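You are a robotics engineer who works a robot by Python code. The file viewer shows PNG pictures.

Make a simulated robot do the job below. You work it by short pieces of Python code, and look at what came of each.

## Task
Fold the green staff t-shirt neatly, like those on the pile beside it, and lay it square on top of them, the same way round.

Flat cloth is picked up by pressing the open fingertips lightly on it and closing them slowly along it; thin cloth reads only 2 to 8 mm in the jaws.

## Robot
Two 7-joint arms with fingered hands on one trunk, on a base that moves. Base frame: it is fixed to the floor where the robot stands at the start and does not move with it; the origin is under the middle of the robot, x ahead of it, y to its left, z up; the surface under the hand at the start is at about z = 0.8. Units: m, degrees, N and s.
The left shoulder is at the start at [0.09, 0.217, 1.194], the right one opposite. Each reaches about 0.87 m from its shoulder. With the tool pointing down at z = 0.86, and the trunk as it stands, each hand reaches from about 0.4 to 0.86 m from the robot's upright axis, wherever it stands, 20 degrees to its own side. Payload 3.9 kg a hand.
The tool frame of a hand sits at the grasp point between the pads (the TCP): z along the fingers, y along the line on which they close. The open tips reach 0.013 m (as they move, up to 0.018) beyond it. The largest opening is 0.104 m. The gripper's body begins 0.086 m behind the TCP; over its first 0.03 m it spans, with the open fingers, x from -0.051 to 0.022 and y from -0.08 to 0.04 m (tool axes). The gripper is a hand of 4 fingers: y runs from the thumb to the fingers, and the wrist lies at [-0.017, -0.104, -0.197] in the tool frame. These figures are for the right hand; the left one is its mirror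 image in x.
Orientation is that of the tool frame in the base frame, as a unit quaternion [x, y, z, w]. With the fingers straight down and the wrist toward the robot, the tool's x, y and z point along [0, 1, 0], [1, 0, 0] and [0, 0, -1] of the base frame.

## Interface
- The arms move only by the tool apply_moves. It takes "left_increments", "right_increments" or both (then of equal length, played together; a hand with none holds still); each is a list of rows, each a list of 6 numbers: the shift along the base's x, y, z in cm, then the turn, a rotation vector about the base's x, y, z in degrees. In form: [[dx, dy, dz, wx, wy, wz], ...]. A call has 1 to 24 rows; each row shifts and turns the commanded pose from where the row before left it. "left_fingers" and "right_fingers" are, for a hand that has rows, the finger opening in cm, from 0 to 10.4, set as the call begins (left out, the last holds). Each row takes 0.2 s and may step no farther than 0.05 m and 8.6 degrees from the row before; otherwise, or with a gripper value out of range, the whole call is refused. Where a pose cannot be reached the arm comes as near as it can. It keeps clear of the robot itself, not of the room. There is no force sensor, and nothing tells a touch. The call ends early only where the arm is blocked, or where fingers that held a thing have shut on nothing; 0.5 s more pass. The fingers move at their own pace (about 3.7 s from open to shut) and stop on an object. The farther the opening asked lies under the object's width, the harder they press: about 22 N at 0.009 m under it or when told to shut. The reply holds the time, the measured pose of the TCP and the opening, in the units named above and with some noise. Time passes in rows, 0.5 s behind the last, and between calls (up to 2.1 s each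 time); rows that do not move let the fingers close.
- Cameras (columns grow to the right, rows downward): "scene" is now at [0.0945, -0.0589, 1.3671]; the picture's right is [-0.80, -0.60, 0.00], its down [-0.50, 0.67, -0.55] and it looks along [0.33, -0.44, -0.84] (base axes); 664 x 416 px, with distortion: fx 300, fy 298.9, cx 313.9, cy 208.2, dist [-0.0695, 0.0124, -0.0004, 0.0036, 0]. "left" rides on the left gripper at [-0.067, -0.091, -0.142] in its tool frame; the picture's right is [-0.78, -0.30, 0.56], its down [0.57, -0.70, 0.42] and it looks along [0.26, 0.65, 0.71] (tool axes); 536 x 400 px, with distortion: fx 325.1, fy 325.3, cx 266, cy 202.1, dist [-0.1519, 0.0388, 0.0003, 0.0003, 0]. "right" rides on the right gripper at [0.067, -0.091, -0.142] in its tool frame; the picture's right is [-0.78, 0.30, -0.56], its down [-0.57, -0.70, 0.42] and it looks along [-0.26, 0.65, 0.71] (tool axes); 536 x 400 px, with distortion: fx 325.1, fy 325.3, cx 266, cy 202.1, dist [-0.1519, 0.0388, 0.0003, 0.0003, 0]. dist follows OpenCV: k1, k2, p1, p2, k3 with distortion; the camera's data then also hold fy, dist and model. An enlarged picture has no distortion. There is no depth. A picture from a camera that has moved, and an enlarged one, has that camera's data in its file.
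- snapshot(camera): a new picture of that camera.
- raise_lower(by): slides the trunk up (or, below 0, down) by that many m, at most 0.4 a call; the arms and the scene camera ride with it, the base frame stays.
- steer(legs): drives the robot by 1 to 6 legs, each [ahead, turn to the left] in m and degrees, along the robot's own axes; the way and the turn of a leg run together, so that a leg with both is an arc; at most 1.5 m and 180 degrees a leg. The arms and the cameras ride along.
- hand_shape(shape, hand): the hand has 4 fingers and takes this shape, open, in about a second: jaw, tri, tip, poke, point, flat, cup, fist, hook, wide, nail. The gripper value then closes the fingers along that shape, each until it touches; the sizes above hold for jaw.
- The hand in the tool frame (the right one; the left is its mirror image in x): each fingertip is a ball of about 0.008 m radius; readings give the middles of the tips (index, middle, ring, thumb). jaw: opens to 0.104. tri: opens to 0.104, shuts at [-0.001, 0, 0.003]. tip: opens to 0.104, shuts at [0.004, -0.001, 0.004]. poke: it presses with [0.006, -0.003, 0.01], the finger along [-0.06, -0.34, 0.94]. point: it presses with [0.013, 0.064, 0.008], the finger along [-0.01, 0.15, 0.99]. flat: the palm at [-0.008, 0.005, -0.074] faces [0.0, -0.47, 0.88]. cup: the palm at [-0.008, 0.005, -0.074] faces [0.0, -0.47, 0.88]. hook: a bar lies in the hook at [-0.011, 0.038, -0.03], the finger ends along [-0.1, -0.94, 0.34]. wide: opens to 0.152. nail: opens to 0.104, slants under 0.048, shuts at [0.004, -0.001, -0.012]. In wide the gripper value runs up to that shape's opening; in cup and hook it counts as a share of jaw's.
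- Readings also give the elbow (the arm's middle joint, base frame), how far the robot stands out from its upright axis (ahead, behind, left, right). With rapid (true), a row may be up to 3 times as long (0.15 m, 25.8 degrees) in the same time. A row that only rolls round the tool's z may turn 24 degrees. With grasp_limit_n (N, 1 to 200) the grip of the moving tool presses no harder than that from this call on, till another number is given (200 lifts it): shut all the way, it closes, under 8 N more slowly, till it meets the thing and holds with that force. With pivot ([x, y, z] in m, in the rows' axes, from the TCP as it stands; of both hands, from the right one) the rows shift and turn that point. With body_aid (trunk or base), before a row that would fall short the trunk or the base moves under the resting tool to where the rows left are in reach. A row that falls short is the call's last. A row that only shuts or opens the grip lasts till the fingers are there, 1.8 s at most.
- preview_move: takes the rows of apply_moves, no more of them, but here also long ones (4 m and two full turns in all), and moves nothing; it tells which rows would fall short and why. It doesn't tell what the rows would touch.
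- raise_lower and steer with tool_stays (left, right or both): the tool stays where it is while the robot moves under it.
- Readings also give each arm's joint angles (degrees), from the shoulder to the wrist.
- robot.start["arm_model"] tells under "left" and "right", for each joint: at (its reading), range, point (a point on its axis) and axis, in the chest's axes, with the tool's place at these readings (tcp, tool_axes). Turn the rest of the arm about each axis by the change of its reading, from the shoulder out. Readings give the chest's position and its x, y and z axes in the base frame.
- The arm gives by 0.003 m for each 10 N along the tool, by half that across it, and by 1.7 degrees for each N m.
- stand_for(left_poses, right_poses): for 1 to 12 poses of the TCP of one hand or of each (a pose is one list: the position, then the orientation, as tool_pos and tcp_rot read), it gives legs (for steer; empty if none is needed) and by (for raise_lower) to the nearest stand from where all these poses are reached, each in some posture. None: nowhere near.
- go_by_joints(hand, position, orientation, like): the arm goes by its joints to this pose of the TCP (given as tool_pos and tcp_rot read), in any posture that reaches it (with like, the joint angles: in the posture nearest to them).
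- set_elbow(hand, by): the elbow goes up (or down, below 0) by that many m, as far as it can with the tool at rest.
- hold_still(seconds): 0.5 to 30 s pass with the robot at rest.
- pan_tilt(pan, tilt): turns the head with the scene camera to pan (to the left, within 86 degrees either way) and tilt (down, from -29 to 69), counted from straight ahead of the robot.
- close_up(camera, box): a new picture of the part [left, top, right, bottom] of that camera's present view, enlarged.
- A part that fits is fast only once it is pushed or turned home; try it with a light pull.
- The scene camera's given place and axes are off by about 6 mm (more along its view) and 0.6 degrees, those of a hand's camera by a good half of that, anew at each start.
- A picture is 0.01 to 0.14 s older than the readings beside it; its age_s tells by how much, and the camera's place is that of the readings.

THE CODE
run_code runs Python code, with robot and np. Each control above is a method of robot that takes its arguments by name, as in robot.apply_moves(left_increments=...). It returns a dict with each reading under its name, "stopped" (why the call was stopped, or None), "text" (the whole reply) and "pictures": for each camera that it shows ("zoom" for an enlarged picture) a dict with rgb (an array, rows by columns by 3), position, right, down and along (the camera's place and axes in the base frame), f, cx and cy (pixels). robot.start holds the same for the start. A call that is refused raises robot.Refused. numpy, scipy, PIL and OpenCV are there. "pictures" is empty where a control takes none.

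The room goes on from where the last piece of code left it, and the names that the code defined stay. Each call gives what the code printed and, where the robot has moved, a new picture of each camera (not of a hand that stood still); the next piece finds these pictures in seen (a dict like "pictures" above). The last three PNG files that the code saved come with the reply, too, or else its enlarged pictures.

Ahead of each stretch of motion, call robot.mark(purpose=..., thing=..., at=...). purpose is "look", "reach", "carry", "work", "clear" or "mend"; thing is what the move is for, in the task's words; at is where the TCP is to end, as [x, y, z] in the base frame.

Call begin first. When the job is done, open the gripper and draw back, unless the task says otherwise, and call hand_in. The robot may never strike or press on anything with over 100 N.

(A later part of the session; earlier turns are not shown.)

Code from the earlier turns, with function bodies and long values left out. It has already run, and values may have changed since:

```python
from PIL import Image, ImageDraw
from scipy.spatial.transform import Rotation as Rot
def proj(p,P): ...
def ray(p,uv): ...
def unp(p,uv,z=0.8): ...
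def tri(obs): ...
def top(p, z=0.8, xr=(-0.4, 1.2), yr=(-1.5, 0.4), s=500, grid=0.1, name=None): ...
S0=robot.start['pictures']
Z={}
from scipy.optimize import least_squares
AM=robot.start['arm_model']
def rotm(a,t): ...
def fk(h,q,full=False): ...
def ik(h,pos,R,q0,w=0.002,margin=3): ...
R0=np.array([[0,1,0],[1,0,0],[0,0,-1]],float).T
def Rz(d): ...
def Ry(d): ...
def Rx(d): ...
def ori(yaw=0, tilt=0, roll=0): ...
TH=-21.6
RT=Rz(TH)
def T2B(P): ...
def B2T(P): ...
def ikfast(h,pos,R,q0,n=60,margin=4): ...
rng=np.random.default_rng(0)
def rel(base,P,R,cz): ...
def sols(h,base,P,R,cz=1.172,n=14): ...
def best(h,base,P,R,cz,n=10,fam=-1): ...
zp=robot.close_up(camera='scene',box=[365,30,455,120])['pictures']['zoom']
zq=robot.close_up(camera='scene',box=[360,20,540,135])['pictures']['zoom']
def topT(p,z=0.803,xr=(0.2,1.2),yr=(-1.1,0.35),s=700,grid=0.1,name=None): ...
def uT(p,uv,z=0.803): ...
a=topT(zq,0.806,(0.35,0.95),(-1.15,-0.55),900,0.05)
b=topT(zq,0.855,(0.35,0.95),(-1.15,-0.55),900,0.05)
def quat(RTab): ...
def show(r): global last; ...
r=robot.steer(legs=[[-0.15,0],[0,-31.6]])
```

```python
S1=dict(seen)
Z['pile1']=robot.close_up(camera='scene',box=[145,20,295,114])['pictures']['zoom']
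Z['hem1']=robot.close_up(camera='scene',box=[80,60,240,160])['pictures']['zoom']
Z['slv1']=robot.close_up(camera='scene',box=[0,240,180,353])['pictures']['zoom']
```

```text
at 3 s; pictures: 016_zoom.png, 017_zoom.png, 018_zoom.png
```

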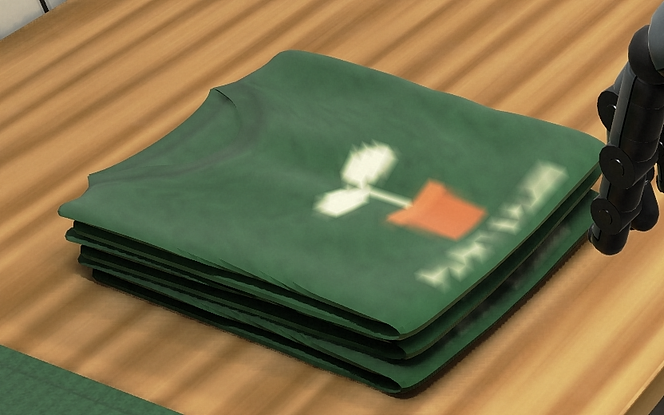

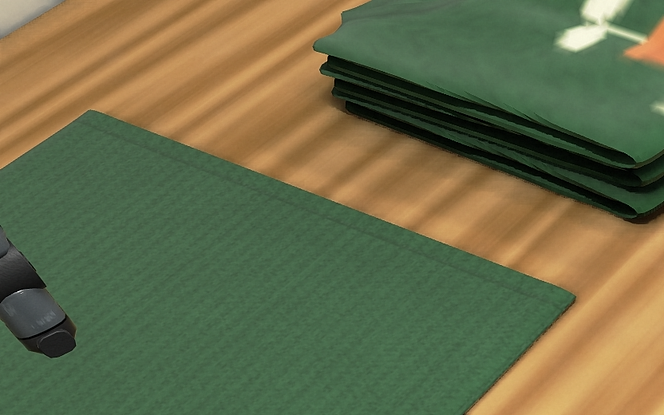

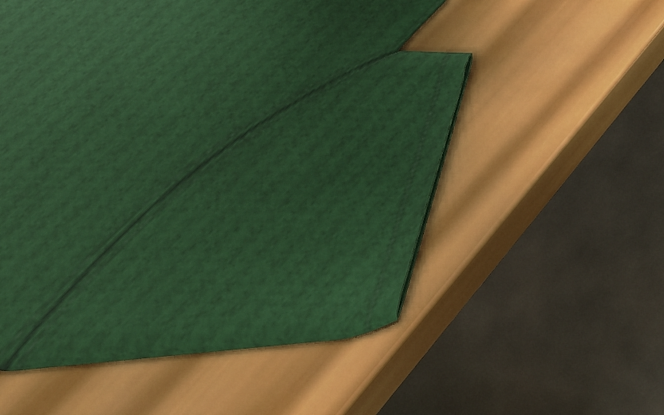

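```python
robot.mark(purpose='reach',thing='green staff t-shirt, near sleeve',at=T2B([0.395,-0.07,0.92]).tolist())
r=robot.go_by_joints(hand='left',position=T2B([0.395,-0.07,0.92]).tolist(),orientation=quat(ori()),like=[35,40,-55,114,15,-85,75]);show(r)
robot.mark(purpose='reach',thing='green staff t-shirt, near hem corner',at=T2B([0.50,-0.555,0.92]).tolist())
r=robot.go_by_joints(hand='right',position=T2B([0.50,-0.555,0.92]).tolist(),orientation=quat(ori()),like=[50,45,-45,70,60,-50,0]);show(r)
r=robot.pan_tilt(pan=-12,tilt=48);show(r)
```

```text
t 7.8 stopped None
left [ 0.3954 -0.0704  0.9201] yaw,tilt,roll [ 0.1 -0.2 -0. ] w 0.1038 q [36.3, 38.6, -49.4, 123.4, 18.6, -99.9, 75.0] elb [0.18 0.26 1.  ]
right [ 0.1395 -0.5405  1.0701] yaw,tilt,roll [-10.1   0.1  -0.2] w 0.1037 q [-2.7, 42.9, 56.2, 125.0, -116.4, 112.9, 172.4] elb [-0.15 -0.5   0.98]
base [-0.144 -0.054] -10.1 chest [-0.139 -0.055  1.172] out [0.61, 0.24, 0.44, 0.54] head [-53.0, 56.7]
t 12.2 stopped None
left [ 0.3952 -0.0703  0.9198] yaw,tilt,roll [-0.  -0.1  0.1] w 0.1038 q [36.3, 38.6, -49.5, 123.4, 18.5, -99.9, 75.0] elb [0.18 0.26 1.  ]
right [ 0.4996 -0.5557  0.9199] yaw,tilt,roll [-0.2  0.3 -0.1] w 0.1038 q [45.3, 57.4, -35.1, 75.3, 63.7, -58.2, 8.6] elb [ 0.05 -0.53  1.09]
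base [-0.144 -0.054] -10.1 chest [-0.14  -0.055  1.173] out [0.8, 0.24, 0.44, 0.5] head [-53.0, 56.7]
t 13.6 stopped None
left [ 0.3954 -0.0703  0.9197] yaw,tilt,roll [-0.  -0.1  0.1] w 0.1038 q [36.3, 38.6, -49.5, 123.4, 18.4, -99.9, 75.0] elb [0.18 0.26 1.  ]
right [ 0.5003 -0.5551  0.9192] yaw,tilt,roll [-0.2 -0.1  0.2] w 0.1038 q [45.7, 57.1, -35.2, 74.7, 64.1, -58.6, 8.3] elb [ 0.05 -0.53  1.09]
base [-0.144 -0.054] -10.1 chest [-0.139 -0.055  1.173] out [0.8, 0.24, 0.44, 0.5] head [-12.0, 48.0]
at 14 s; pictures: scene, right, left
```

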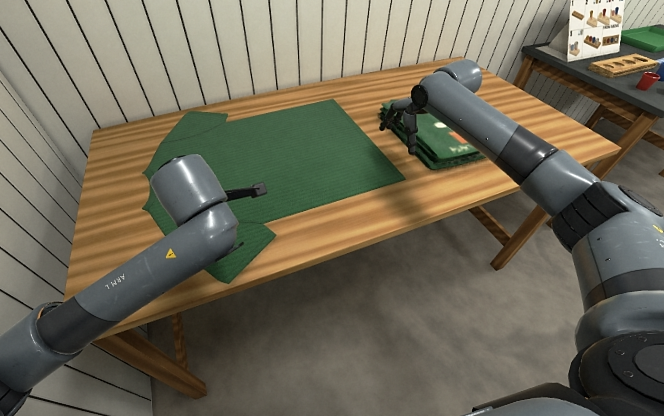

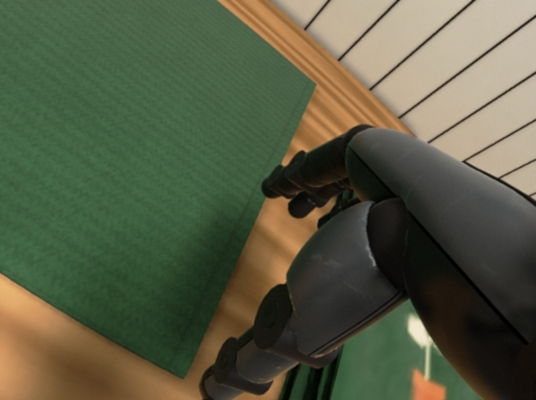

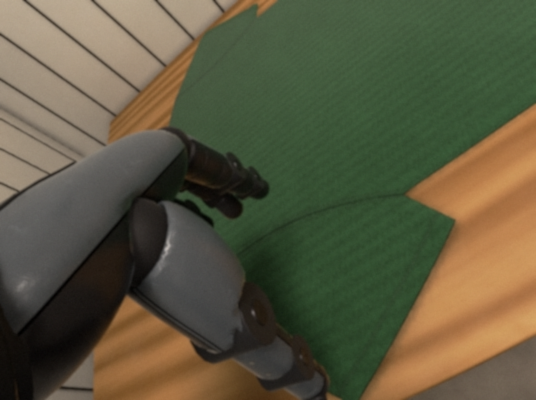

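```python
S2=dict(seen)
Z['hem2']=robot.close_up(camera='scene',box=[280,90,440,190])['pictures']['zoom']
Z['slv2']=robot.close_up(camera='scene',box=[130,190,290,290])['pictures']['zoom']
Z['far2']=robot.close_up(camera='scene',box=[80,95,240,195])['pictures']['zoom']
```

```text
at 14 s; pictures: 023_zoom.png, 024_zoom.png, 025_zoom.png
```

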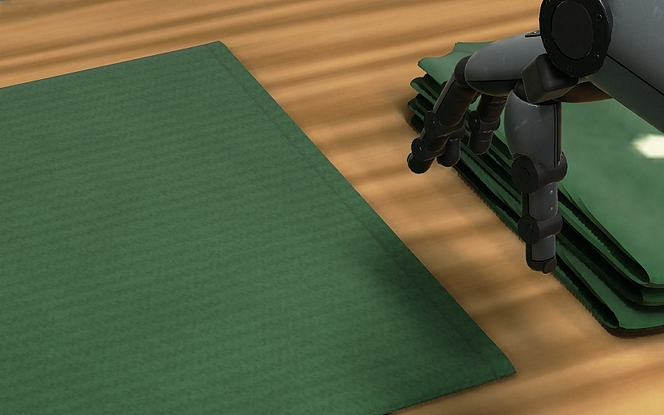

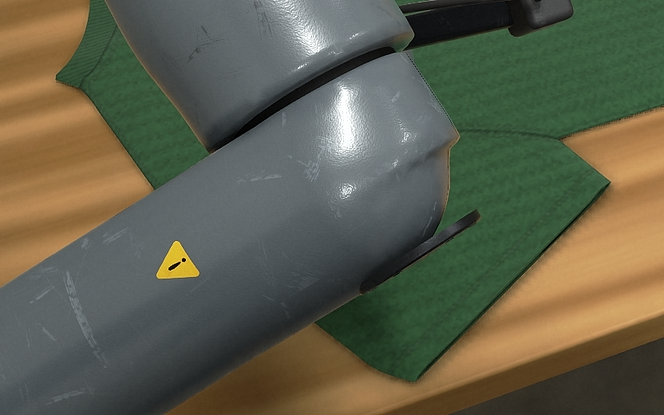

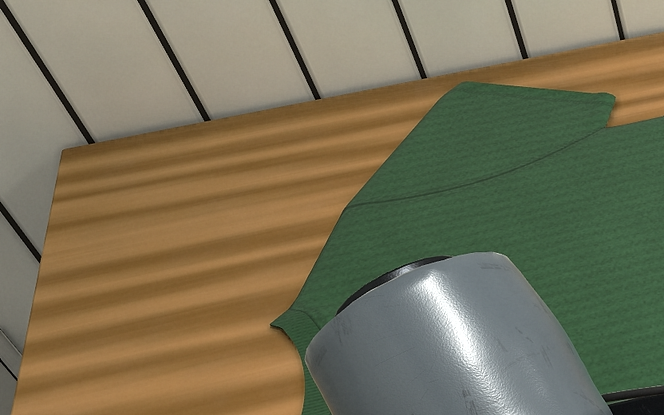

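```python
OB=[]
def ob(cam,p,**kw):
    for k,uv in kw.items(): OB.append((cam,p,k,uv))
ob('scene',Z['a'],colF=(80,381),slvFt=(205,89),slvFb=(375,90),pitF=(373,126),shF=(120,245))
ob('scene',Z['b'],colN=(100,171),pitN=(531,167),slvNb=(580,198),slvNt=(470,377),colF=(58,43))
ob('scene',Z['c'],hemF=(126,72),hemN=(471,377))
ob('scene',Z['hem1'],hemF=(91,110),hemN=(576,296))
ob('scene',Z['slv1'],pitN=(400,50),slvNb=(471,54),slvNt=(397,320))
ob('scene',Z['hem2'],hemF=(220,41),hemN=(515,372))
ob('scene',Z['slv2'],colN=(55,78),pitN=(561,139),slvNb=(609,182),slvNt=(415,379))
ob('scene',Z['far2'],colF=(270,324),slvFt=(462,82),slvFb=(615,95),pitF=(607,126),shF=(345,208))
ob('right',S0['right'],colF=(148,47.5),colN=(66,59),slvFt=(289,87),slvFb=(304,139),pitN=(59,275),slvNb=(28,313))
ob('left',S0['left'],colF=(366,192),colN=(380,292),slvFt=(430,29),slvFb=(524,23))
ob('right',S1['right'],hemF=(267,29),hemN=(224,152))
ob('left',S1['left'],hemF=(334,41))
ob('right',S2['right'],hemF=(316,84),hemN=(184,379))
ob('left',S2['left'],pitN=(407,194),slvNb=(454,220),slvFb=(257,5))
names=sorted({o[2] for o in OB});cams=['scene','left','right']
def corr(p,c):
    q=dict(p);M=np.array([p['right'],p['down'],p['along']]).T
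    M2=M@Rot.from_rotvec(np.radians(c[:3])).as_matrix()
    q['right'],q['down'],q['along']=M2.T;q['position']=p['position']+M@(np.array(c[3:6])/1000)
    return q
x0=np.r_[np.zeros(18),0.803,np.concatenate([[unp(o[1],o[3],0.803)[0][:2] for o in OB if o[2]==n][0] for n in names])]
def res(x):
    out=[]
    for cam,p,k,uv in OB:
        i=cams.index(cam);j=names.index(k);P=np.r_[x[19+2*j:21+2*j],x[18]]
        q=corr(p,x[6*i:6*i+6]);d=np.linalg.norm(P-q['position'])
        sig=np.hypot(1.0 if cam!='scene' else 1.5,p['f']*(0.0008 if cam=='scene' else 0.002)/d)
        out+=list((proj(q,P)-uv)/sig)
    for i,c in enumerate(cams):
        s=1 if c=='scene' else .6
        out+=list(x[6*i:6*i+3]/(0.45*s))+list(x[6*i+3:6*i+6]/(np.array([3.5,3.5,6])*s))
    return np.array(out)
s=least_squares(res,x0,x_scale='jac');x=s.x
cov=np.linalg.inv(s.jac.T@s.jac)
CAL={c:x[6*i:6*i+6] for i,c in enumerate(cams)}
print({c:v.round(2) for c,v in CAL.items()},'z',x[18],np.sqrt(cov[18,18]),'rms',np.sqrt(np.mean(s.fun**2)))
for j,n in enumerate(names): print(n,B2T(np.r_[x[19+2*j:21+2*j],x[18]]).round(4))
print(s.fun[:-18].reshape(-1,2).round(1).tolist())
```

```text
{'scene': array([-0.68,  0.28,  0.88,  2.1 , -1.09,  1.44]), 'left': array([ 0.57,  0.06, -0.22, -3.13, -1.45, -0.15]), 'right': array([-0.35,  0.03,  0.15, -1.68, -1.22,  3.53])} z 0.8021469731801338 0.0026456016239000913 rms 0.7453575219708143
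colF [0.7872 0.1207 0.8021]
colN [0.6343 0.1243 0.8021]
hemF [ 0.9391 -0.5804  0.8021]
hemN [ 0.4514 -0.5731  0.8021]
pitF [ 0.952  -0.1692  0.8021]
pitN [ 0.4569 -0.1616  0.8021]
shF [0.9174 0.0586 0.8021]
slvFb [ 1.0004 -0.1876  0.8021]
slvFt [ 1.0843 -0.0587  0.8021]
slvNb [ 0.4126 -0.1787  0.8021]
slvNt [ 0.3312 -0.0433  0.8021]
[[0.1, -0.5], [0.1, 0.3], [-0.7, 0.1], [0.8, -0.4], [0.6, -0.4], [0.5, 0.1], [0.4, 0.1], [-0.1, 0.0], [-0.0, 0.3], [0.4, 0.3], [0.6, 0.3], [0.6, 0.1], [0.0, 0.2], [-0.3, -0.5], [0.2, -0.7], [0.3, 0.0], [-0.2, -0.9], [-0.0, 0.2], [0.6, -0.2], [-0.1, 0.6], [-0.5, -0.3], [0.1, 0.3], [-0.5, 0.6], [-0.2, -0.1], [-0.7, -0.2], [-0.5, 0.4], [-0.9, 0.2], [-0.7, 0.3], [-0.9, -0.8], [0.6, -0.6], [-0.1, 1.4], [0.9, 1.3], [-0.5, 0.7], [1.0, 0.1], [0.0, -0.5], [-0.2, -0.5], [-0.1, -0.5], [0.8, -0.9], [0.8, 1.4], [-0.7, 1.1], [-0.0, -1.1], [-0.6, -2.8], [-1.1, -1.6], [-1.3, 0.6], [-0.7, 0.5], [0.0, 1.2]]
at 14 s; pictures: none, as the robot has not moved
```

```python
TH=-22.8;RT=Rz(TH)
PT={n:B2T(np.r_[x[19+2*j:21+2*j],x[18]]) for j,n in enumerate(names)}
for n,v in PT.items(): print(n,v.round(4))
def C(p,cam='scene'): return corr(p,CAL[cam])
print('table edge',uT(C(S2['scene']),[(62,352),(300,262),(621,149)],0.8).tolist(),uT(C(Z['slv2']),[(400,412),(660,318)],0.8).tolist(),uT(C(Z['far2']),[(63,150),(660,33)],0.8).tolist())
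for nm,o in {'far-left':[(zp,(199,122)),(Z['pile1'],(58,211)),(Z['hem1'],(313,46)),(Z['hem2'],(418,63))],'collar L':[(zp,(233,91)),(Z['pile1'],(89,174)),(Z['hem2'],(457,43))]}.items():
    X_,e=tri([(C(p),uv) for p,uv in o]);print(nm,B2T(X_).round(3),e)
a=topT(C(Z['pile1']),0.805,(0.35,0.9),(-1.1,-0.55),1000,0.05);b=topT(C(Z['pile1']),0.853,(0.35,0.9),(-1.1,-0.55),1000,0.05)
Image.fromarray(np.hstack([a,b])).save('pile.png')
topT(C(S2['scene']),name='top.png');
```

```text
colF [0.7845 0.1372 0.8021]
colN [0.6315 0.1376 0.8021]
hemF [ 0.9511 -0.5606  0.8021]
hemN [ 0.4633 -0.5635  0.8021]
pitF [ 0.9554 -0.1493  0.8021]
pitN [ 0.4602 -0.152   0.8021]
shF [0.9159 0.0778 0.8021]
slvFb [ 1.0041 -0.1667  0.8021]
slvFt [ 1.0853 -0.036   0.8021]
slvNb [ 0.4163 -0.1701  0.8021]
slvNt [ 0.332  -0.0363  0.8021]
table edge [[0.306, 0.298, 0.8], [0.326, -0.197, 0.8], [0.321, -1.318, 0.8]] [[0.318, -0.026, 0.8], [0.319, -0.169, 0.8]] [[1.108, 0.308, 0.8], [1.108, -0.233, 0.8]]
far-left [ 0.776 -0.662  0.85 ] [0.0006, 0.0005, 0.0007, 0.0006]
collar L [ 0.811 -0.724  0.837] [0.0001, 0.0005, 0.0004]
at 14 s; pictures: pile.png, top.png
```

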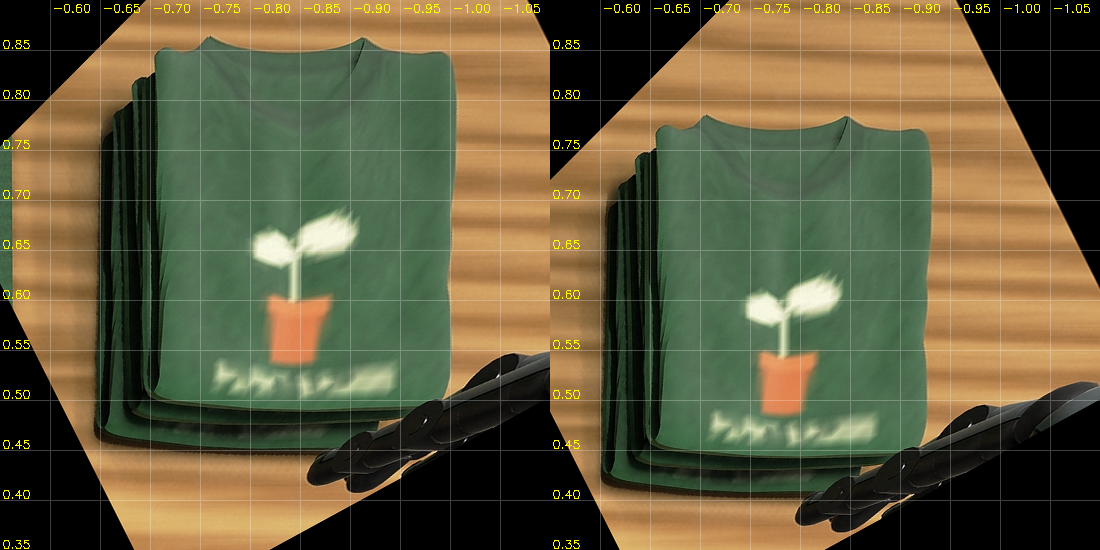

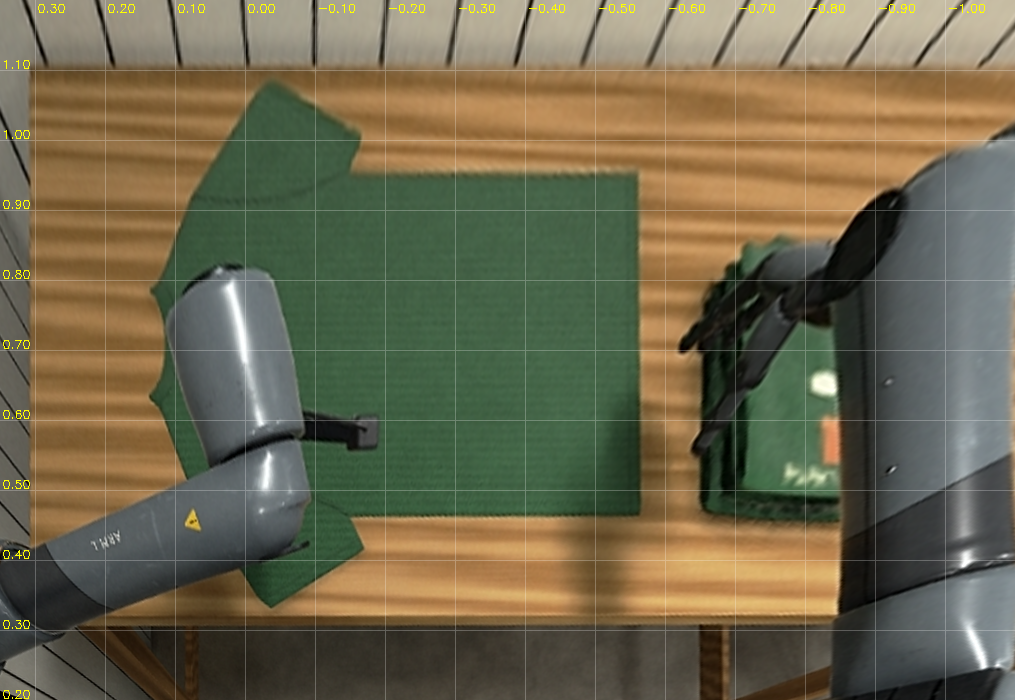

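```python
from scipy.spatial.transform import Slerp
def meas(r,h): return B2T(r[h+'_tool_pos']),RT.T@Rot.from_quat(r[h+'_tcp_rot']).as_matrix()
CMD={h:meas(last,h) for h in ['left','right']}
def line(a,b,n,ease=True):
    s=np.arange(1,n+1)/n
    if ease and n>2: s=0.5*s+0.5*(3*s*s-2*s**3)
    sl=Slerp([0,1],Rot.from_matrix([a[1],b[1]]))
    return [(np.array(a[0])*(1-t)+np.array(b[0])*t,sl(t).as_matrix()) for t in s]
def rows(start,poses,M=None):
    M=RT if M is None else M
    out=[];p,R=start
    for q,S in poses:
        out.append(np.r_[M@(np.array(q)-p)*100,M@Rot.from_matrix(S@R.T).as_rotvec(degrees=True)].round(4).tolist());p,R=np.array(q),S
    return out
def tips(r,h):
    p,R=meas(r,h);return np.array(r[h+'_fingertips'])@R.T+p
def play(L=None,Rr=None,lf=None,rf=None,preview=False,quiet=False,**kw):
    a={}
    if L is not None: a['left_increments']=rows(CMD['left'],L)
    if Rr is not None: a['right_increments']=rows(CMD['right'],Rr)
    if preview:
        r=robot.preview_move(**a);print(r['text']);return r
    if lf is not None:a['left_fingers']=lf
    if rf is not None:a['right_fingers']=rf
    r=robot.apply_moves(**a,**kw)
    if L is not None: CMD['left']=(np.array(L[-1][0]),L[-1][1])
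    if Rr is not None: CMD['right']=(np.array(Rr[-1][0]),Rr[-1][1])
    global last;last=r
    if not quiet: show(r)
    for h in ['left','right']:
        if (L if h=='left' else Rr) is not None:
            print('  ',h,'err mm',((meas(r,h)[0]-CMD[h][0])*1000).round(1),'w',r[h+'_gripper_width'],'tips',(np.array(r[h+'_fingertips'])[:,1:]*1000).round(1).tolist(),'low z',(tips(r,h)[:,2]-0.008).round(4))
    return r
gL=np.array([0.393,-0.062,0.83]);gR=np.array([0.506,-0.533,0.83])
robot.mark(purpose='reach',thing='green staff t-shirt, near sleeve and hem corner',at=T2B([0.506,-0.533,0.815]).tolist())
r=play(line(CMD['left'],(gL,ori()),8),line(CMD['right'],(gR,ori()),8),6.0,6.0)
print(r['text'])
```

```text
t 15.6 stopped None
left [ 0.3928 -0.0618  0.8298] yaw,tilt,roll [-0.2  0.2  0. ] w 0.0597 q [30.1, 39.2, -57.1, 117.0, 9.9, -87.3, 77.5] elb [0.15 0.27 0.98]
right [ 0.506  -0.5331  0.8309] yaw,tilt,roll [ 0.1  0.2 -0.1] w 0.0614 q [39.8, 52.0, -37.8, 72.0, 57.6, -49.8, 10.6] elb [ 0.05 -0.51  1.05]
base [-0.142 -0.057] -8.9 chest [-0.138 -0.058  1.172] out [0.78, 0.24, 0.44, 0.49] head [-12.0, 48.0]
   left err mm [-0.2  0.2 -0.2] w 0.0597 tips [[36.5, 3.9], [37.6, 4.5], [38.4, -0.3], [-39.5, 2.8]] low z [0.818  0.8174 0.8222 0.8189]
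   right err mm [ 0.  -0.1  0.9] w 0.0614 tips [[37.4, 4.3], [38.2, 4.3], [37.6, 0.3], [-39.0, 2.5]] low z [0.8187 0.8188 0.8228 0.8203]
clock: 15.6
left_tool_pos: [0.3381, -0.2092, 0.8298]
left_tcp_rot: [0.834, 0.552, 0.001, 0.001]
left_gripper_width: 0.0597
left_shape: jaw
left_fingertips: [[-0.0107, 0.0365, 0.0039], [0.0116, 0.0376, 0.0045], [0.0332, 0.0384, -0.0003], [-0.0004, -0.0395, 0.0028]]
left_joint angles: [30.1, 39.2, -57.1, 117.0, 9.9, -87.3, 77.5]
left_elbow: [0.2451, 0.1929, 0.979]
right_tool_pos: [0.2599, -0.6875, 0.8309]
right_tcp_rot: [0.832, 0.554, 0.0, 0.002]
right_gripper_width: 0.0614
right_shape: jaw
right_fingertips: [[0.0101, 0.0374, 0.0043], [-0.0113, 0.0382, 0.0043], [-0.0327, 0.0376, 0.0003], [-0.0001, -0.039, 0.0025]]
right_joint angles: [39.8, 52.0, -37.8, 72.0, 57.6, -49.8, 10.6]
right_elbow: [-0.15, -0.4911, 1.0543]
left joints allow a turn about the tool's z of: [250.0, -40.0]
right joints allow a turn about the tool's z of: [100.0, -40.0]
trunk travel left (down, up): [-0.625, 0.315]
robot x, y, heading: [-0.1532, 0.003, -31.7]
stands out: [0.78, 0.24, 0.44, 0.49]
chest position: [-0.1498, -0.0002, 1.1725]
chest axes: [[0.8486, -0.5291, -0.0003], [0.5291, 0.8486, 0.0], [0.0002, -0.0001, 1.0]]
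head pan, tilt: [-12.0, 48.0]
at 16 s; pictures: scene, right, left
```

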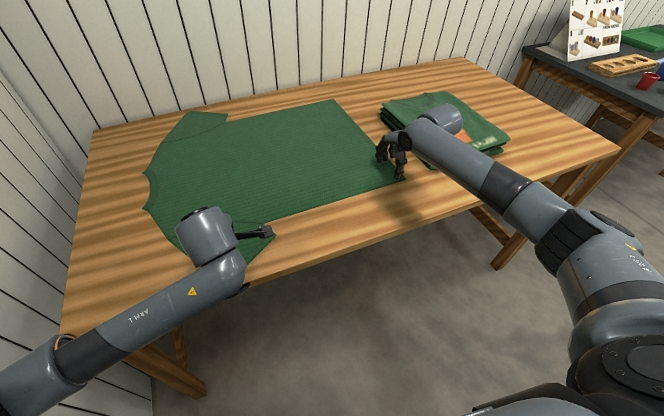

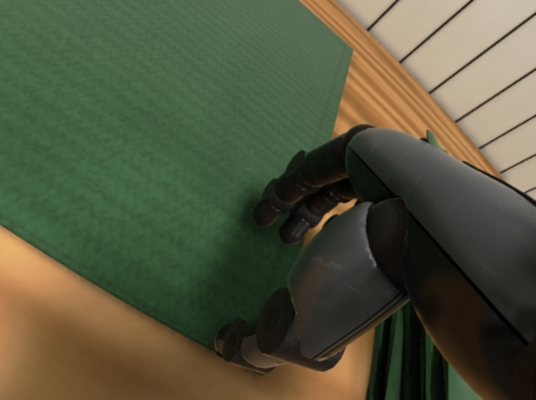

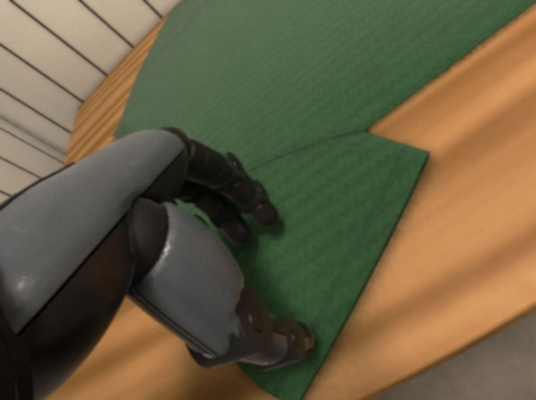

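```python
S3=dict(seen)
gL=np.array([0.390,-0.062,0.814]);gR=np.array([0.506,-0.535,0.814])
r=play(line(CMD['left'],(gL,ori(0,1)),4),line(CMD['right'],(gR,ori(0,1)),4))
```

```text
t 16.7 stopped None
left [ 0.3897 -0.0619  0.8145] yaw,tilt,roll [-0.2  1.3  0.1] w 0.0595 q [28.7, 39.0, -58.7, 115.9, 6.7, -85.3, 78.7] elb [0.14 0.27 0.97]
right [ 0.5058 -0.5357  0.8148] yaw,tilt,roll [ 0.2  1.1 -0.4] w 0.0614 q [38.7, 51.0, -38.1, 70.6, 56.6, -47.1, 9.9] elb [ 0.05 -0.51  1.05]
base [-0.142 -0.057] -8.9 chest [-0.138 -0.058  1.172] out [0.78, 0.24, 0.44, 0.49] head [-12.0, 48.0]
   left err mm [-0.3  0.1  0.5] w 0.0595 tips [[36.5, 3.9], [37.6, 4.5], [38.4, -0.3], [-37.9, 2.8]] low z [0.8034 0.8029 0.8077 0.8028]
   right err mm [-0.2 -0.7  0.8] w 0.0614 tips [[37.4, 4.3], [38.2, 4.3], [37.6, 0.3], [-39.0, 2.5]] low z [0.8031 0.8033 0.8075 0.8036]
at 17 s; pictures: scene, right, left
```

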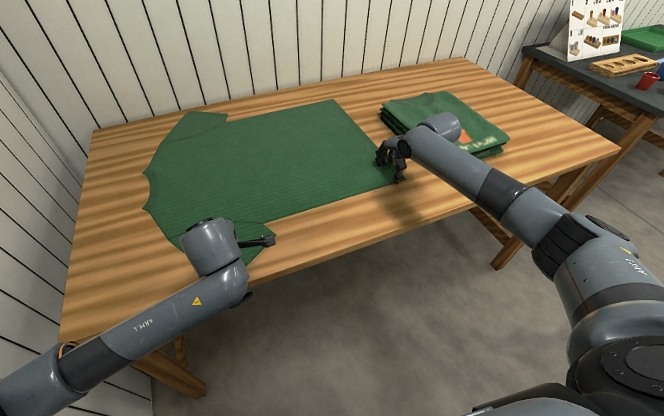

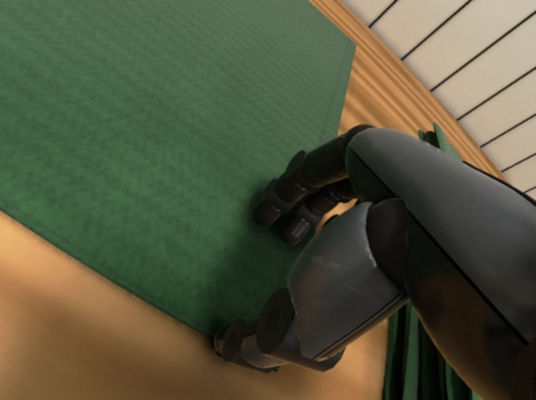

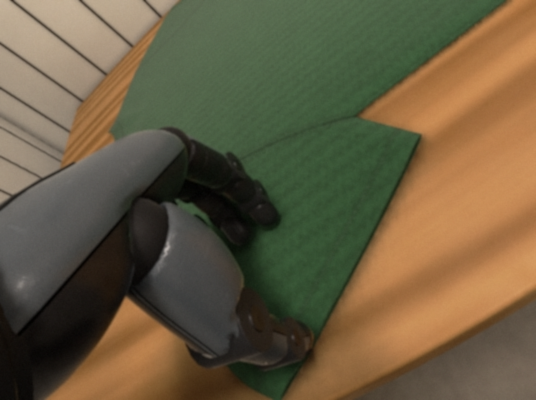

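```python
gL[2]=gR[2]=0.811
r=play(line(CMD['left'],(gL,ori(0,1)),1),line(CMD['right'],(gR,ori(0,1)),1))
robot.close_up(camera='right',box=[170,170,370,400]);robot.close_up(camera='left',box=[170,170,370,400]);
```

```text
t 17.2 stopped None
left [ 0.3892 -0.0621  0.8137] yaw,tilt,roll [-0.2  1.2  0. ] w 0.0594 q [28.6, 38.9, -58.7, 115.6, 6.6, -85.1, 78.7] elb [0.14 0.27 0.97]
right [ 0.5056 -0.5356  0.8141] yaw,tilt,roll [ 0.2  1.2 -0.4] w 0.0614 q [38.8, 50.8, -38.2, 70.2, 56.6, -46.8, 9.8] elb [ 0.05 -0.51  1.05]
base [-0.142 -0.057] -8.9 chest [-0.139 -0.058  1.173] out [0.78, 0.24, 0.44, 0.49] head [-12.0, 48.0]
   left err mm [-0.8 -0.1  2.7] w 0.0594 tips [[36.5, 3.9], [37.6, 4.5], [38.4, -0.3], [-37.9, 2.8]] low z [0.8026 0.802  0.8068 0.8021]
   right err mm [-0.4 -0.6  3.1] w 0.0614 tips [[37.4, 4.3], [38.2, 4.3], [37.6, 0.3], [-39.0, 2.5]] low z [0.8025 0.8027 0.8068 0.8028]
at 17 s; pictures: scene, 031_zoom.png, 032_zoom.png
```

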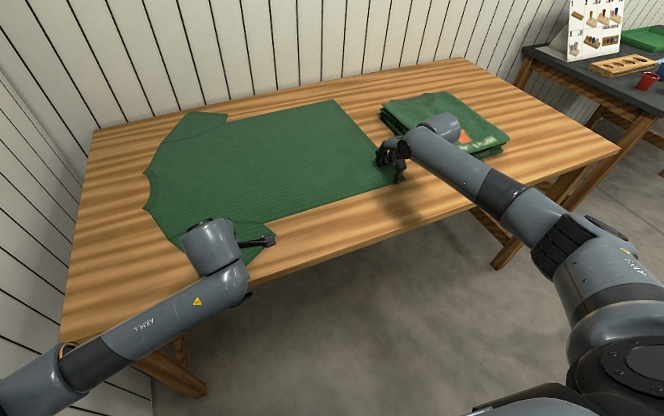

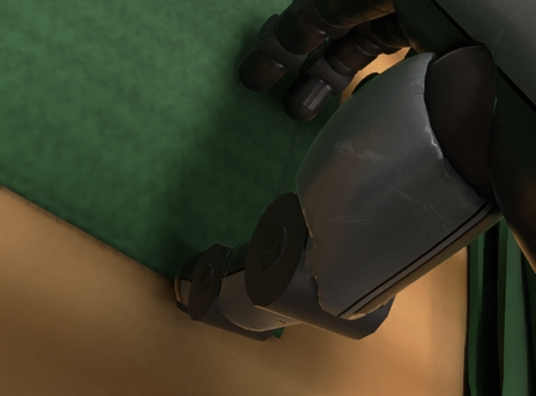

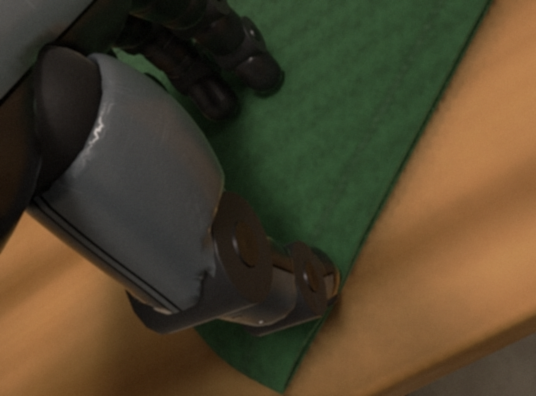

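```python
robot.mark(purpose='work',thing='green staff t-shirt: pinch the near sleeve and hem corner',at=T2B(gR).tolist())
gL[2]=gR[2]=0.812
r=play([(gL,ori(0,1))]*11,[(gR,ori(0,1))]*11,0,0)
```

```text
t 19.9 stopped None
left [ 0.389  -0.0623  0.8142] yaw,tilt,roll [-0.2  1.2  0. ] w 0.0 q [28.6, 38.9, -58.7, 115.7, 6.6, -85.2, 78.7] elb [0.14 0.27 0.97]
right [ 0.5062 -0.5351  0.8157] yaw,tilt,roll [ 0.2  1.2 -0.4] w 0.0 q [38.8, 50.9, -38.1, 70.5, 56.6, -46.9, 9.9] elb [ 0.05 -0.51  1.05]
base [-0.142 -0.057] -8.9 chest [-0.139 -0.058  1.173] out [0.76, 0.24, 0.44, 0.49] head [-12.0, 48.0]
   left err mm [-1.  -0.3  2.2] w 0.0 tips [[3.2, 4.0], [2.2, 4.7], [1.3, 0.3], [-11.7, 3.8]] low z [0.8023 0.8015 0.8059 0.8021]
   right err mm [ 0.2 -0.1  3.7] w 0.0 tips [[3.1, 4.2], [3.9, 5.0], [0.8, 0.3], [-15.2, 4.4]] low z [0.8035 0.8029 0.8076 0.803 ]
at 20 s; pictures: scene, right, left
```

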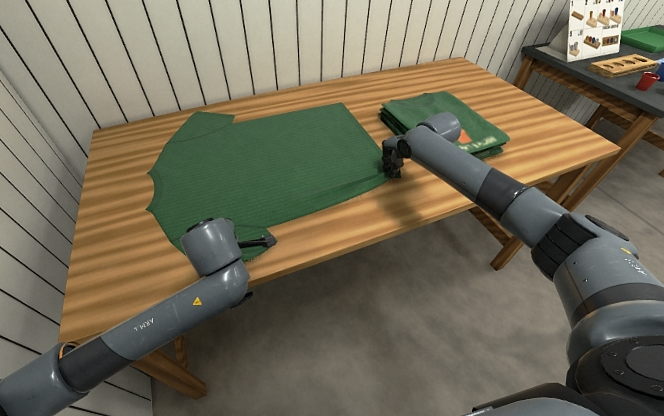

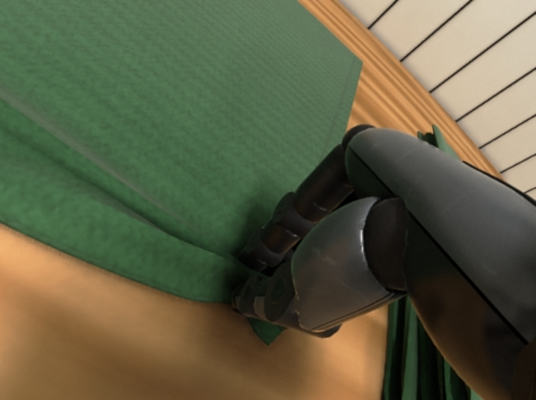

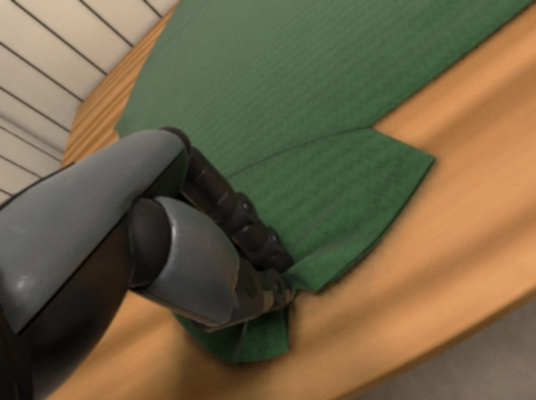

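```python
S4=dict(seen)
robot.close_up(camera='right',box=[150,200,370,370]);robot.close_up(camera='left',box=[150,200,370,370]);
topT(C(S4['scene']),name='top.png');
robot.close_up(camera='scene',box=[330,125,440,195]);
```

```text
at 20 s; pictures: top.png
```

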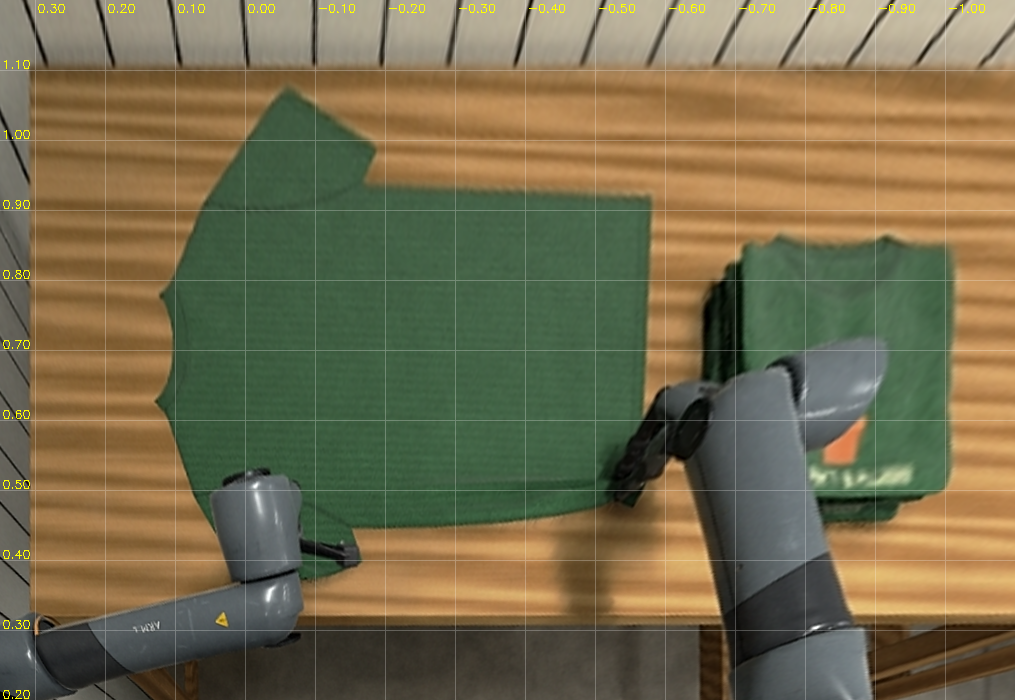

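View /workdir/runs/start0

```text
30M	/workdir/runs/start0
4.0K	/workdir/runs/start0/now.json
16M	/workdir/runs/start0/pics
4.0K	/workdir/runs/start0/pics/000_left.json
256K	/workdir/runs/start0/pics/000_left.png
4.0K	/workdir/runs/start0/pics/000_right.json
264K	/workdir/runs/start0/pics/000_right.png
4.0K	/workdir/runs/start0/pics/000_scene.json
416K	/workdir/runs/start0/pics/000_scene.png
4.0K	/workdir/runs/start0/pics/001_left.json
256K	/workdir/runs/start0/pics/001_left.png
4.0K	/workdir/runs/start0/pics/001_right.json
264K	/workdir/runs/start0/pics/001_right.png
4.0K	/workdir/runs/start0/pics/001_scene.json
416K	/workdir/runs/start0/pics/001_scene.png
4.0K	/workdir/runs/start0/pics/002_zoom.json
376K	/workdir/runs/start0/pics/002_zoom.png
4.0K	/workdir/runs/start0/pics/003_zoom.json
360K	/workdir/runs/start0/pics/003_zoom.png
4.0K	/workdir/runs/start0/pics/004_zoom.json
356K	/workdir/runs/start0/pics/004_zoom.png
4.0K	/workdir/runs/start0/pics/005_zoom.json
384K	/workdir/runs/start0/pics/005_zoom.png
4.0K	/workdir/runs/start0/pics/006_zoom.json
324K	/workdir/runs/start0/pics/006_zoom.png
4.0K	/workdir/runs/start0/pics/007_zoom.json
416K	/workdir/runs/start0/pics/007_zoom.png
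4.0K	/workdir/runs/start0/pics/008_zoom.json
324K	/workdir/runs/start0/pics/008_zoom.png
4.0K	/workdir/runs/start0/pics/010_zoom.json
344K	/workdir/runs/start0/pics/010_zoom.png
4.0K	/workdir/runs/start0/pics/011_left.json
256K	/workdir/runs/start0/pics/011_left.png
4.0K	/workdir/runs/start0/pics/011_right.json
264K	/workdir/runs/start0/pics/011_right.png
4.0K	/workdir/runs/start0/pics/011_scene.json
416K	/workdir/runs/start0/pics/011_scene.png
4.0K	/workdir/runs/start0/pics/012_zoom.json
368K	/workdir/runs/start0/pics/012_zoom.png
4.0K	/workdir/runs/start0/pics/013_zoom.json
376K	/workdir/runs/start0/pics/013_zoom.png
4.0K	/workdir/runs/start0/pics/015_left.json
264K	/workdir/runs/start0/pics/015_left.png
4.0K	/workdir/runs/start0/pics/015_right.json
268K	/workdir/runs/start0/pics/015_right.png
4.0K	/workdir/runs/start0/pics/015_scene.json
408K	/workdir/runs/start0/pics/015_scene.png
4.0K	/workdir/runs/start0/pics/016_zoom.json
372K	/workdir/runs/start0/pics/016_zoom.png
4.0K	/workdir/runs/start0/pics/017_zoom.json
364K	/workdir/runs/start0/pics/017_zoom.png
4.0K	/workdir/runs/start0/pics/018_zoom.json
328K	/workdir/runs/start0/pics/018_zoom.png
4.0K	/workdir/runs/start0/pics/022_left.json
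252K	/workdir/runs/start0/pics/022_left.png
4.0K	/workdir/runs/start0/pics/022_right.json
256K	/workdir/runs/start0/pics/022_right.png
4.0K	/workdir/runs/start0/pics/022_scene.json
400K	/workdir/runs/start0/pics/022_scene.png
4.0K	/workdir/runs/start0/pics/023_zoom.json
372K	/workdir/runs/start0/pics/023_zoom.png
4.0K	/workdir/runs/start0/pics/024_zoom.json
372K	/workdir/runs/start0/pics/024_zoom.png
4.0K	/workdir/runs/start0/pics/025_zoom.json
368K	/workdir/runs/start0/pics/025_zoom.png
4.0K	/workdir/runs/start0/pics/027_left.json
252K	/workdir/runs/start0/pics/027_left.png
4.0K	/workdir/runs/start0/pics/027_right.json
248K	/workdir/runs/start0/pics/027_right.png
4.0K	/workdir/runs/start0/pics/027_scene.json
396K	/workdir/runs/start0/pics/027_scene.png
4.0K	/workdir/runs/start0/pics/029_left.json
252K	/workdir/runs/start0/pics/029_left.png
4.0K	/workdir/runs/start0/pics/029_right.json
248K	/workdir/runs/start0/pics/029_right.png
4.0K	/workdir/runs/start0/pics/029_scene.json
396K	/workdir/runs/start0/pics/029_scene.png
4.0K	/workdir/runs/start0/pics/031_zoom.json
224K	/workdir/runs/start0/pics/031_zoom.png
4.0K	/workdir/runs/start0/pics/032_zoom.json
236K	/workdir/runs/start0/pics/032_zoom.png
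4.0K	/workdir/runs/start0/pics/033_left.json
252K	/workdir/runs/start0/pics/033_left.png
4.0K	/workdir/runs/start0/pics/033_right.json
252K	/workdir/runs/start0/pics/033_right.png
4.0K	/workdir/runs/start0/pics/033_scene.json
396K	/workdir/runs/start0/pics/033_scene.png
4.0K	/workdir/runs/start0/pics/035_left.json
252K	/workdir/runs/start0/pics/035_left.png
4.0K	/workdir/runs/start0/pics/035_right.json
252K	/workdir/runs/start0/pics/035_right.png
4.0K	/workdir/runs/start0/pics/035_scene.json
396K	/workdir/runs/start0/pics/035_scene.png
4.0K	/workdir/runs/start0/pics/036_zoom.json
216K	/workdir/runs/start0/pics/036_zoom.png
4.0K	/workdir/runs/start0/pics/037_zoom.json
232K	/workdir/runs/start0/pics/037_zoom.png
4.0K	/workdir/runs/start0/pics/038_zoom.json
348K	/workdir/runs/start0/pics/038_zoom.png
624K	/workdir/runs/start0/pile.png
0	/workdir/runs/start0/printed.txt
184K	/workdir/runs/start0/t_left.png
284K	/workdir/runs/start0/t_right.png
716K	/workdir/runs/start0/t_scene.png
656K	/workdir/runs/start0/top.png
348K	/workdir/runs/start0/zp.png
```

View /workdir/runs/start0/pics/036_zoom.png

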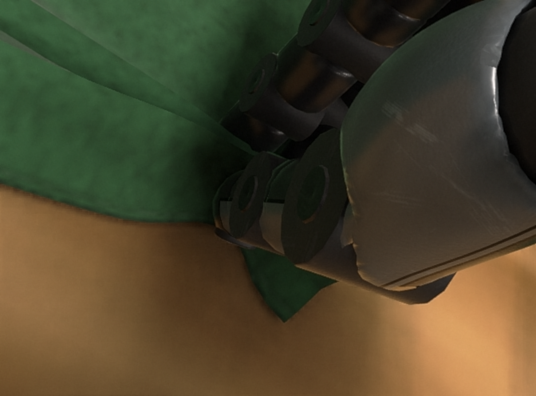

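View /workdir/runs/start0/pics/037_zoom.png

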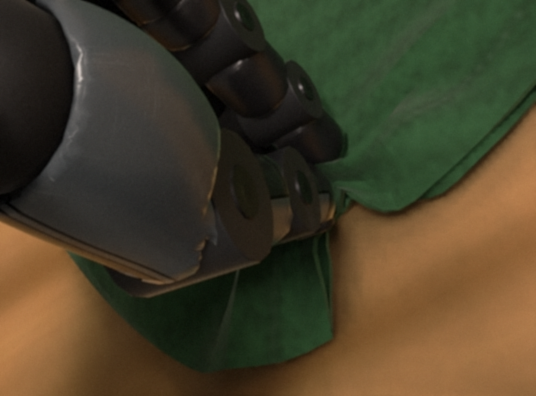

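```python
pL=np.array([0.24,-0.062,0.845]);pR=np.array([0.378,-0.535,0.845])
L=line(CMD['left'],(np.array([0.35,-0.062,0.84]),ori(0,-8)),4);Rr=line(CMD['right'],(np.array([0.475,-0.535,0.84]),ori(0,-8)),4)
play(L+line(L[-1],(pL,ori(0,-28)),7),Rr+line(Rr[-1],(pR,ori(0,-20)),7),preview=True)
robot.mark(purpose='work',thing='green staff t-shirt: draw it nearer by its near edge',at=T2B(pR).tolist())
r=play(L,Rr)
```

```text
every row is in reach
left fingertips at the last pose, as now bent (base frame): [[0.194, -0.157, 0.841], [0.201, -0.14, 0.84], [0.209, -0.124, 0.844], [0.188, -0.144, 0.847]]
right fingertips at the last pose, as now bent (base frame): [[0.145, -0.634, 0.84], [0.141, -0.651, 0.84], [0.13, -0.666, 0.845], [0.129, -0.635, 0.846]]
t 21.6 stopped None
left [ 0.3498 -0.0621  0.8403] yaw,tilt,roll [-0.1 -7.8  0.1] w 0.0 q [28.5, 38.1, -54.2, 122.7, 17.2, -95.6, 76.2] elb [0.15 0.27 0.97]
right [ 0.475  -0.5348  0.8408] yaw,tilt,roll [-0. -8. -0.] w 0.0 q [40.6, 54.8, -37.8, 75.0, 61.0, -59.9, 10.8] elb [ 0.05 -0.52  1.07]
base [-0.142 -0.057] -8.9 chest [-0.138 -0.058  1.172] out [0.74, 0.24, 0.44, 0.5] head [-12.0, 48.0]
   left err mm [-0.2 -0.1  0.3] w 0.0 tips [[2.3, 4.4], [2.2, 4.7], [1.4, 1.7], [-8.8, 2.4]] low z [0.8276 0.8274 0.8305 0.8311]
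   right err mm [-0.   0.2  0.8] w 0.0 tips [[4.2, 4.5], [6.5, 4.2], [0.8, 0.3], [-11.7, 4.3]] low z [0.8278 0.8277 0.8324 0.8302]
at 22 s; pictures: scene, right, left
```

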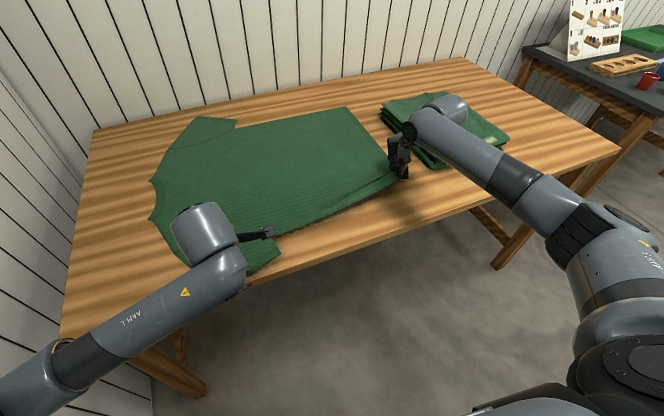

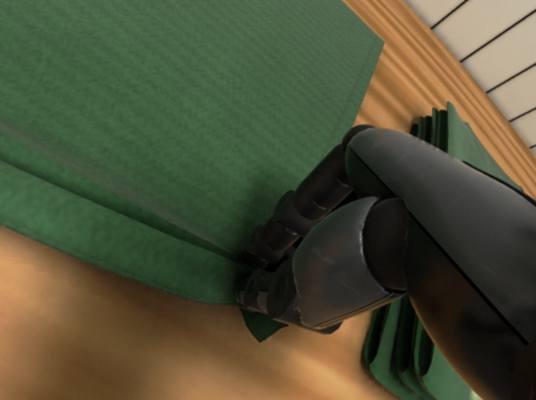

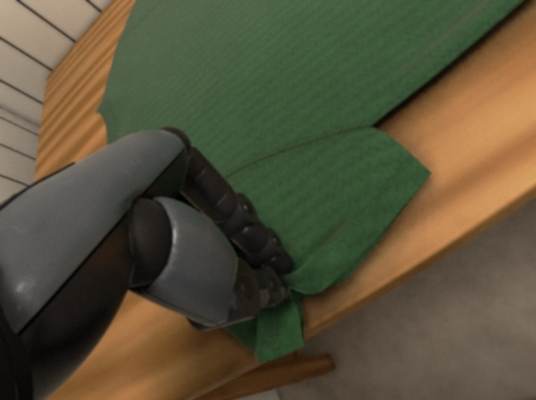

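```python
r=play(line(CMD['left'],(pL,ori(0,-28)),7),line(CMD['right'],(pR,ori(0,-20)),7))
S5=robot.snapshot(camera='scene')['pictures']['scene']
topT(C(S5),xr=(0.1,1.1),name='top.png');
```

```text
t 25.1 stopped None
left [ 0.2403 -0.0623  0.8456] yaw,tilt,roll [ -0.2 -28.   -0.1] w 0.0 q [25.4, 37.4, -51.8, 132.9, 36.5, -108.6, 82.4] elb [0.13 0.27 0.96]
right [ 0.3778 -0.5347  0.846 ] yaw,tilt,roll [  0.4 -19.9  -0.1] w 0.0 q [32.5, 66.6, -35.9, 91.7, 67.9, -70.7, 15.5] elb [-0.01 -0.55  1.09]
base [-0.142 -0.057] -8.9 chest [-0.138 -0.058  1.172] out [0.66, 0.24, 0.44, 0.54] head [-12.0, 48.0]
   left err mm [ 0.3 -0.3  0.6] w 0.0 tips [[2.3, 4.4], [2.2, 4.7], [1.4, 1.7], [-7.3, 1.6]] low z [0.8326 0.8324 0.8354 0.8396]
   right err mm [-0.2  0.3  1. ] w 0.0 tips [[4.2, 4.5], [6.5, 4.2], [0.8, 0.3], [-11.2, 4.0]] low z [0.8323 0.8319 0.8375 0.8381]
at 25 s; pictures: scene, right, left, top.png
```

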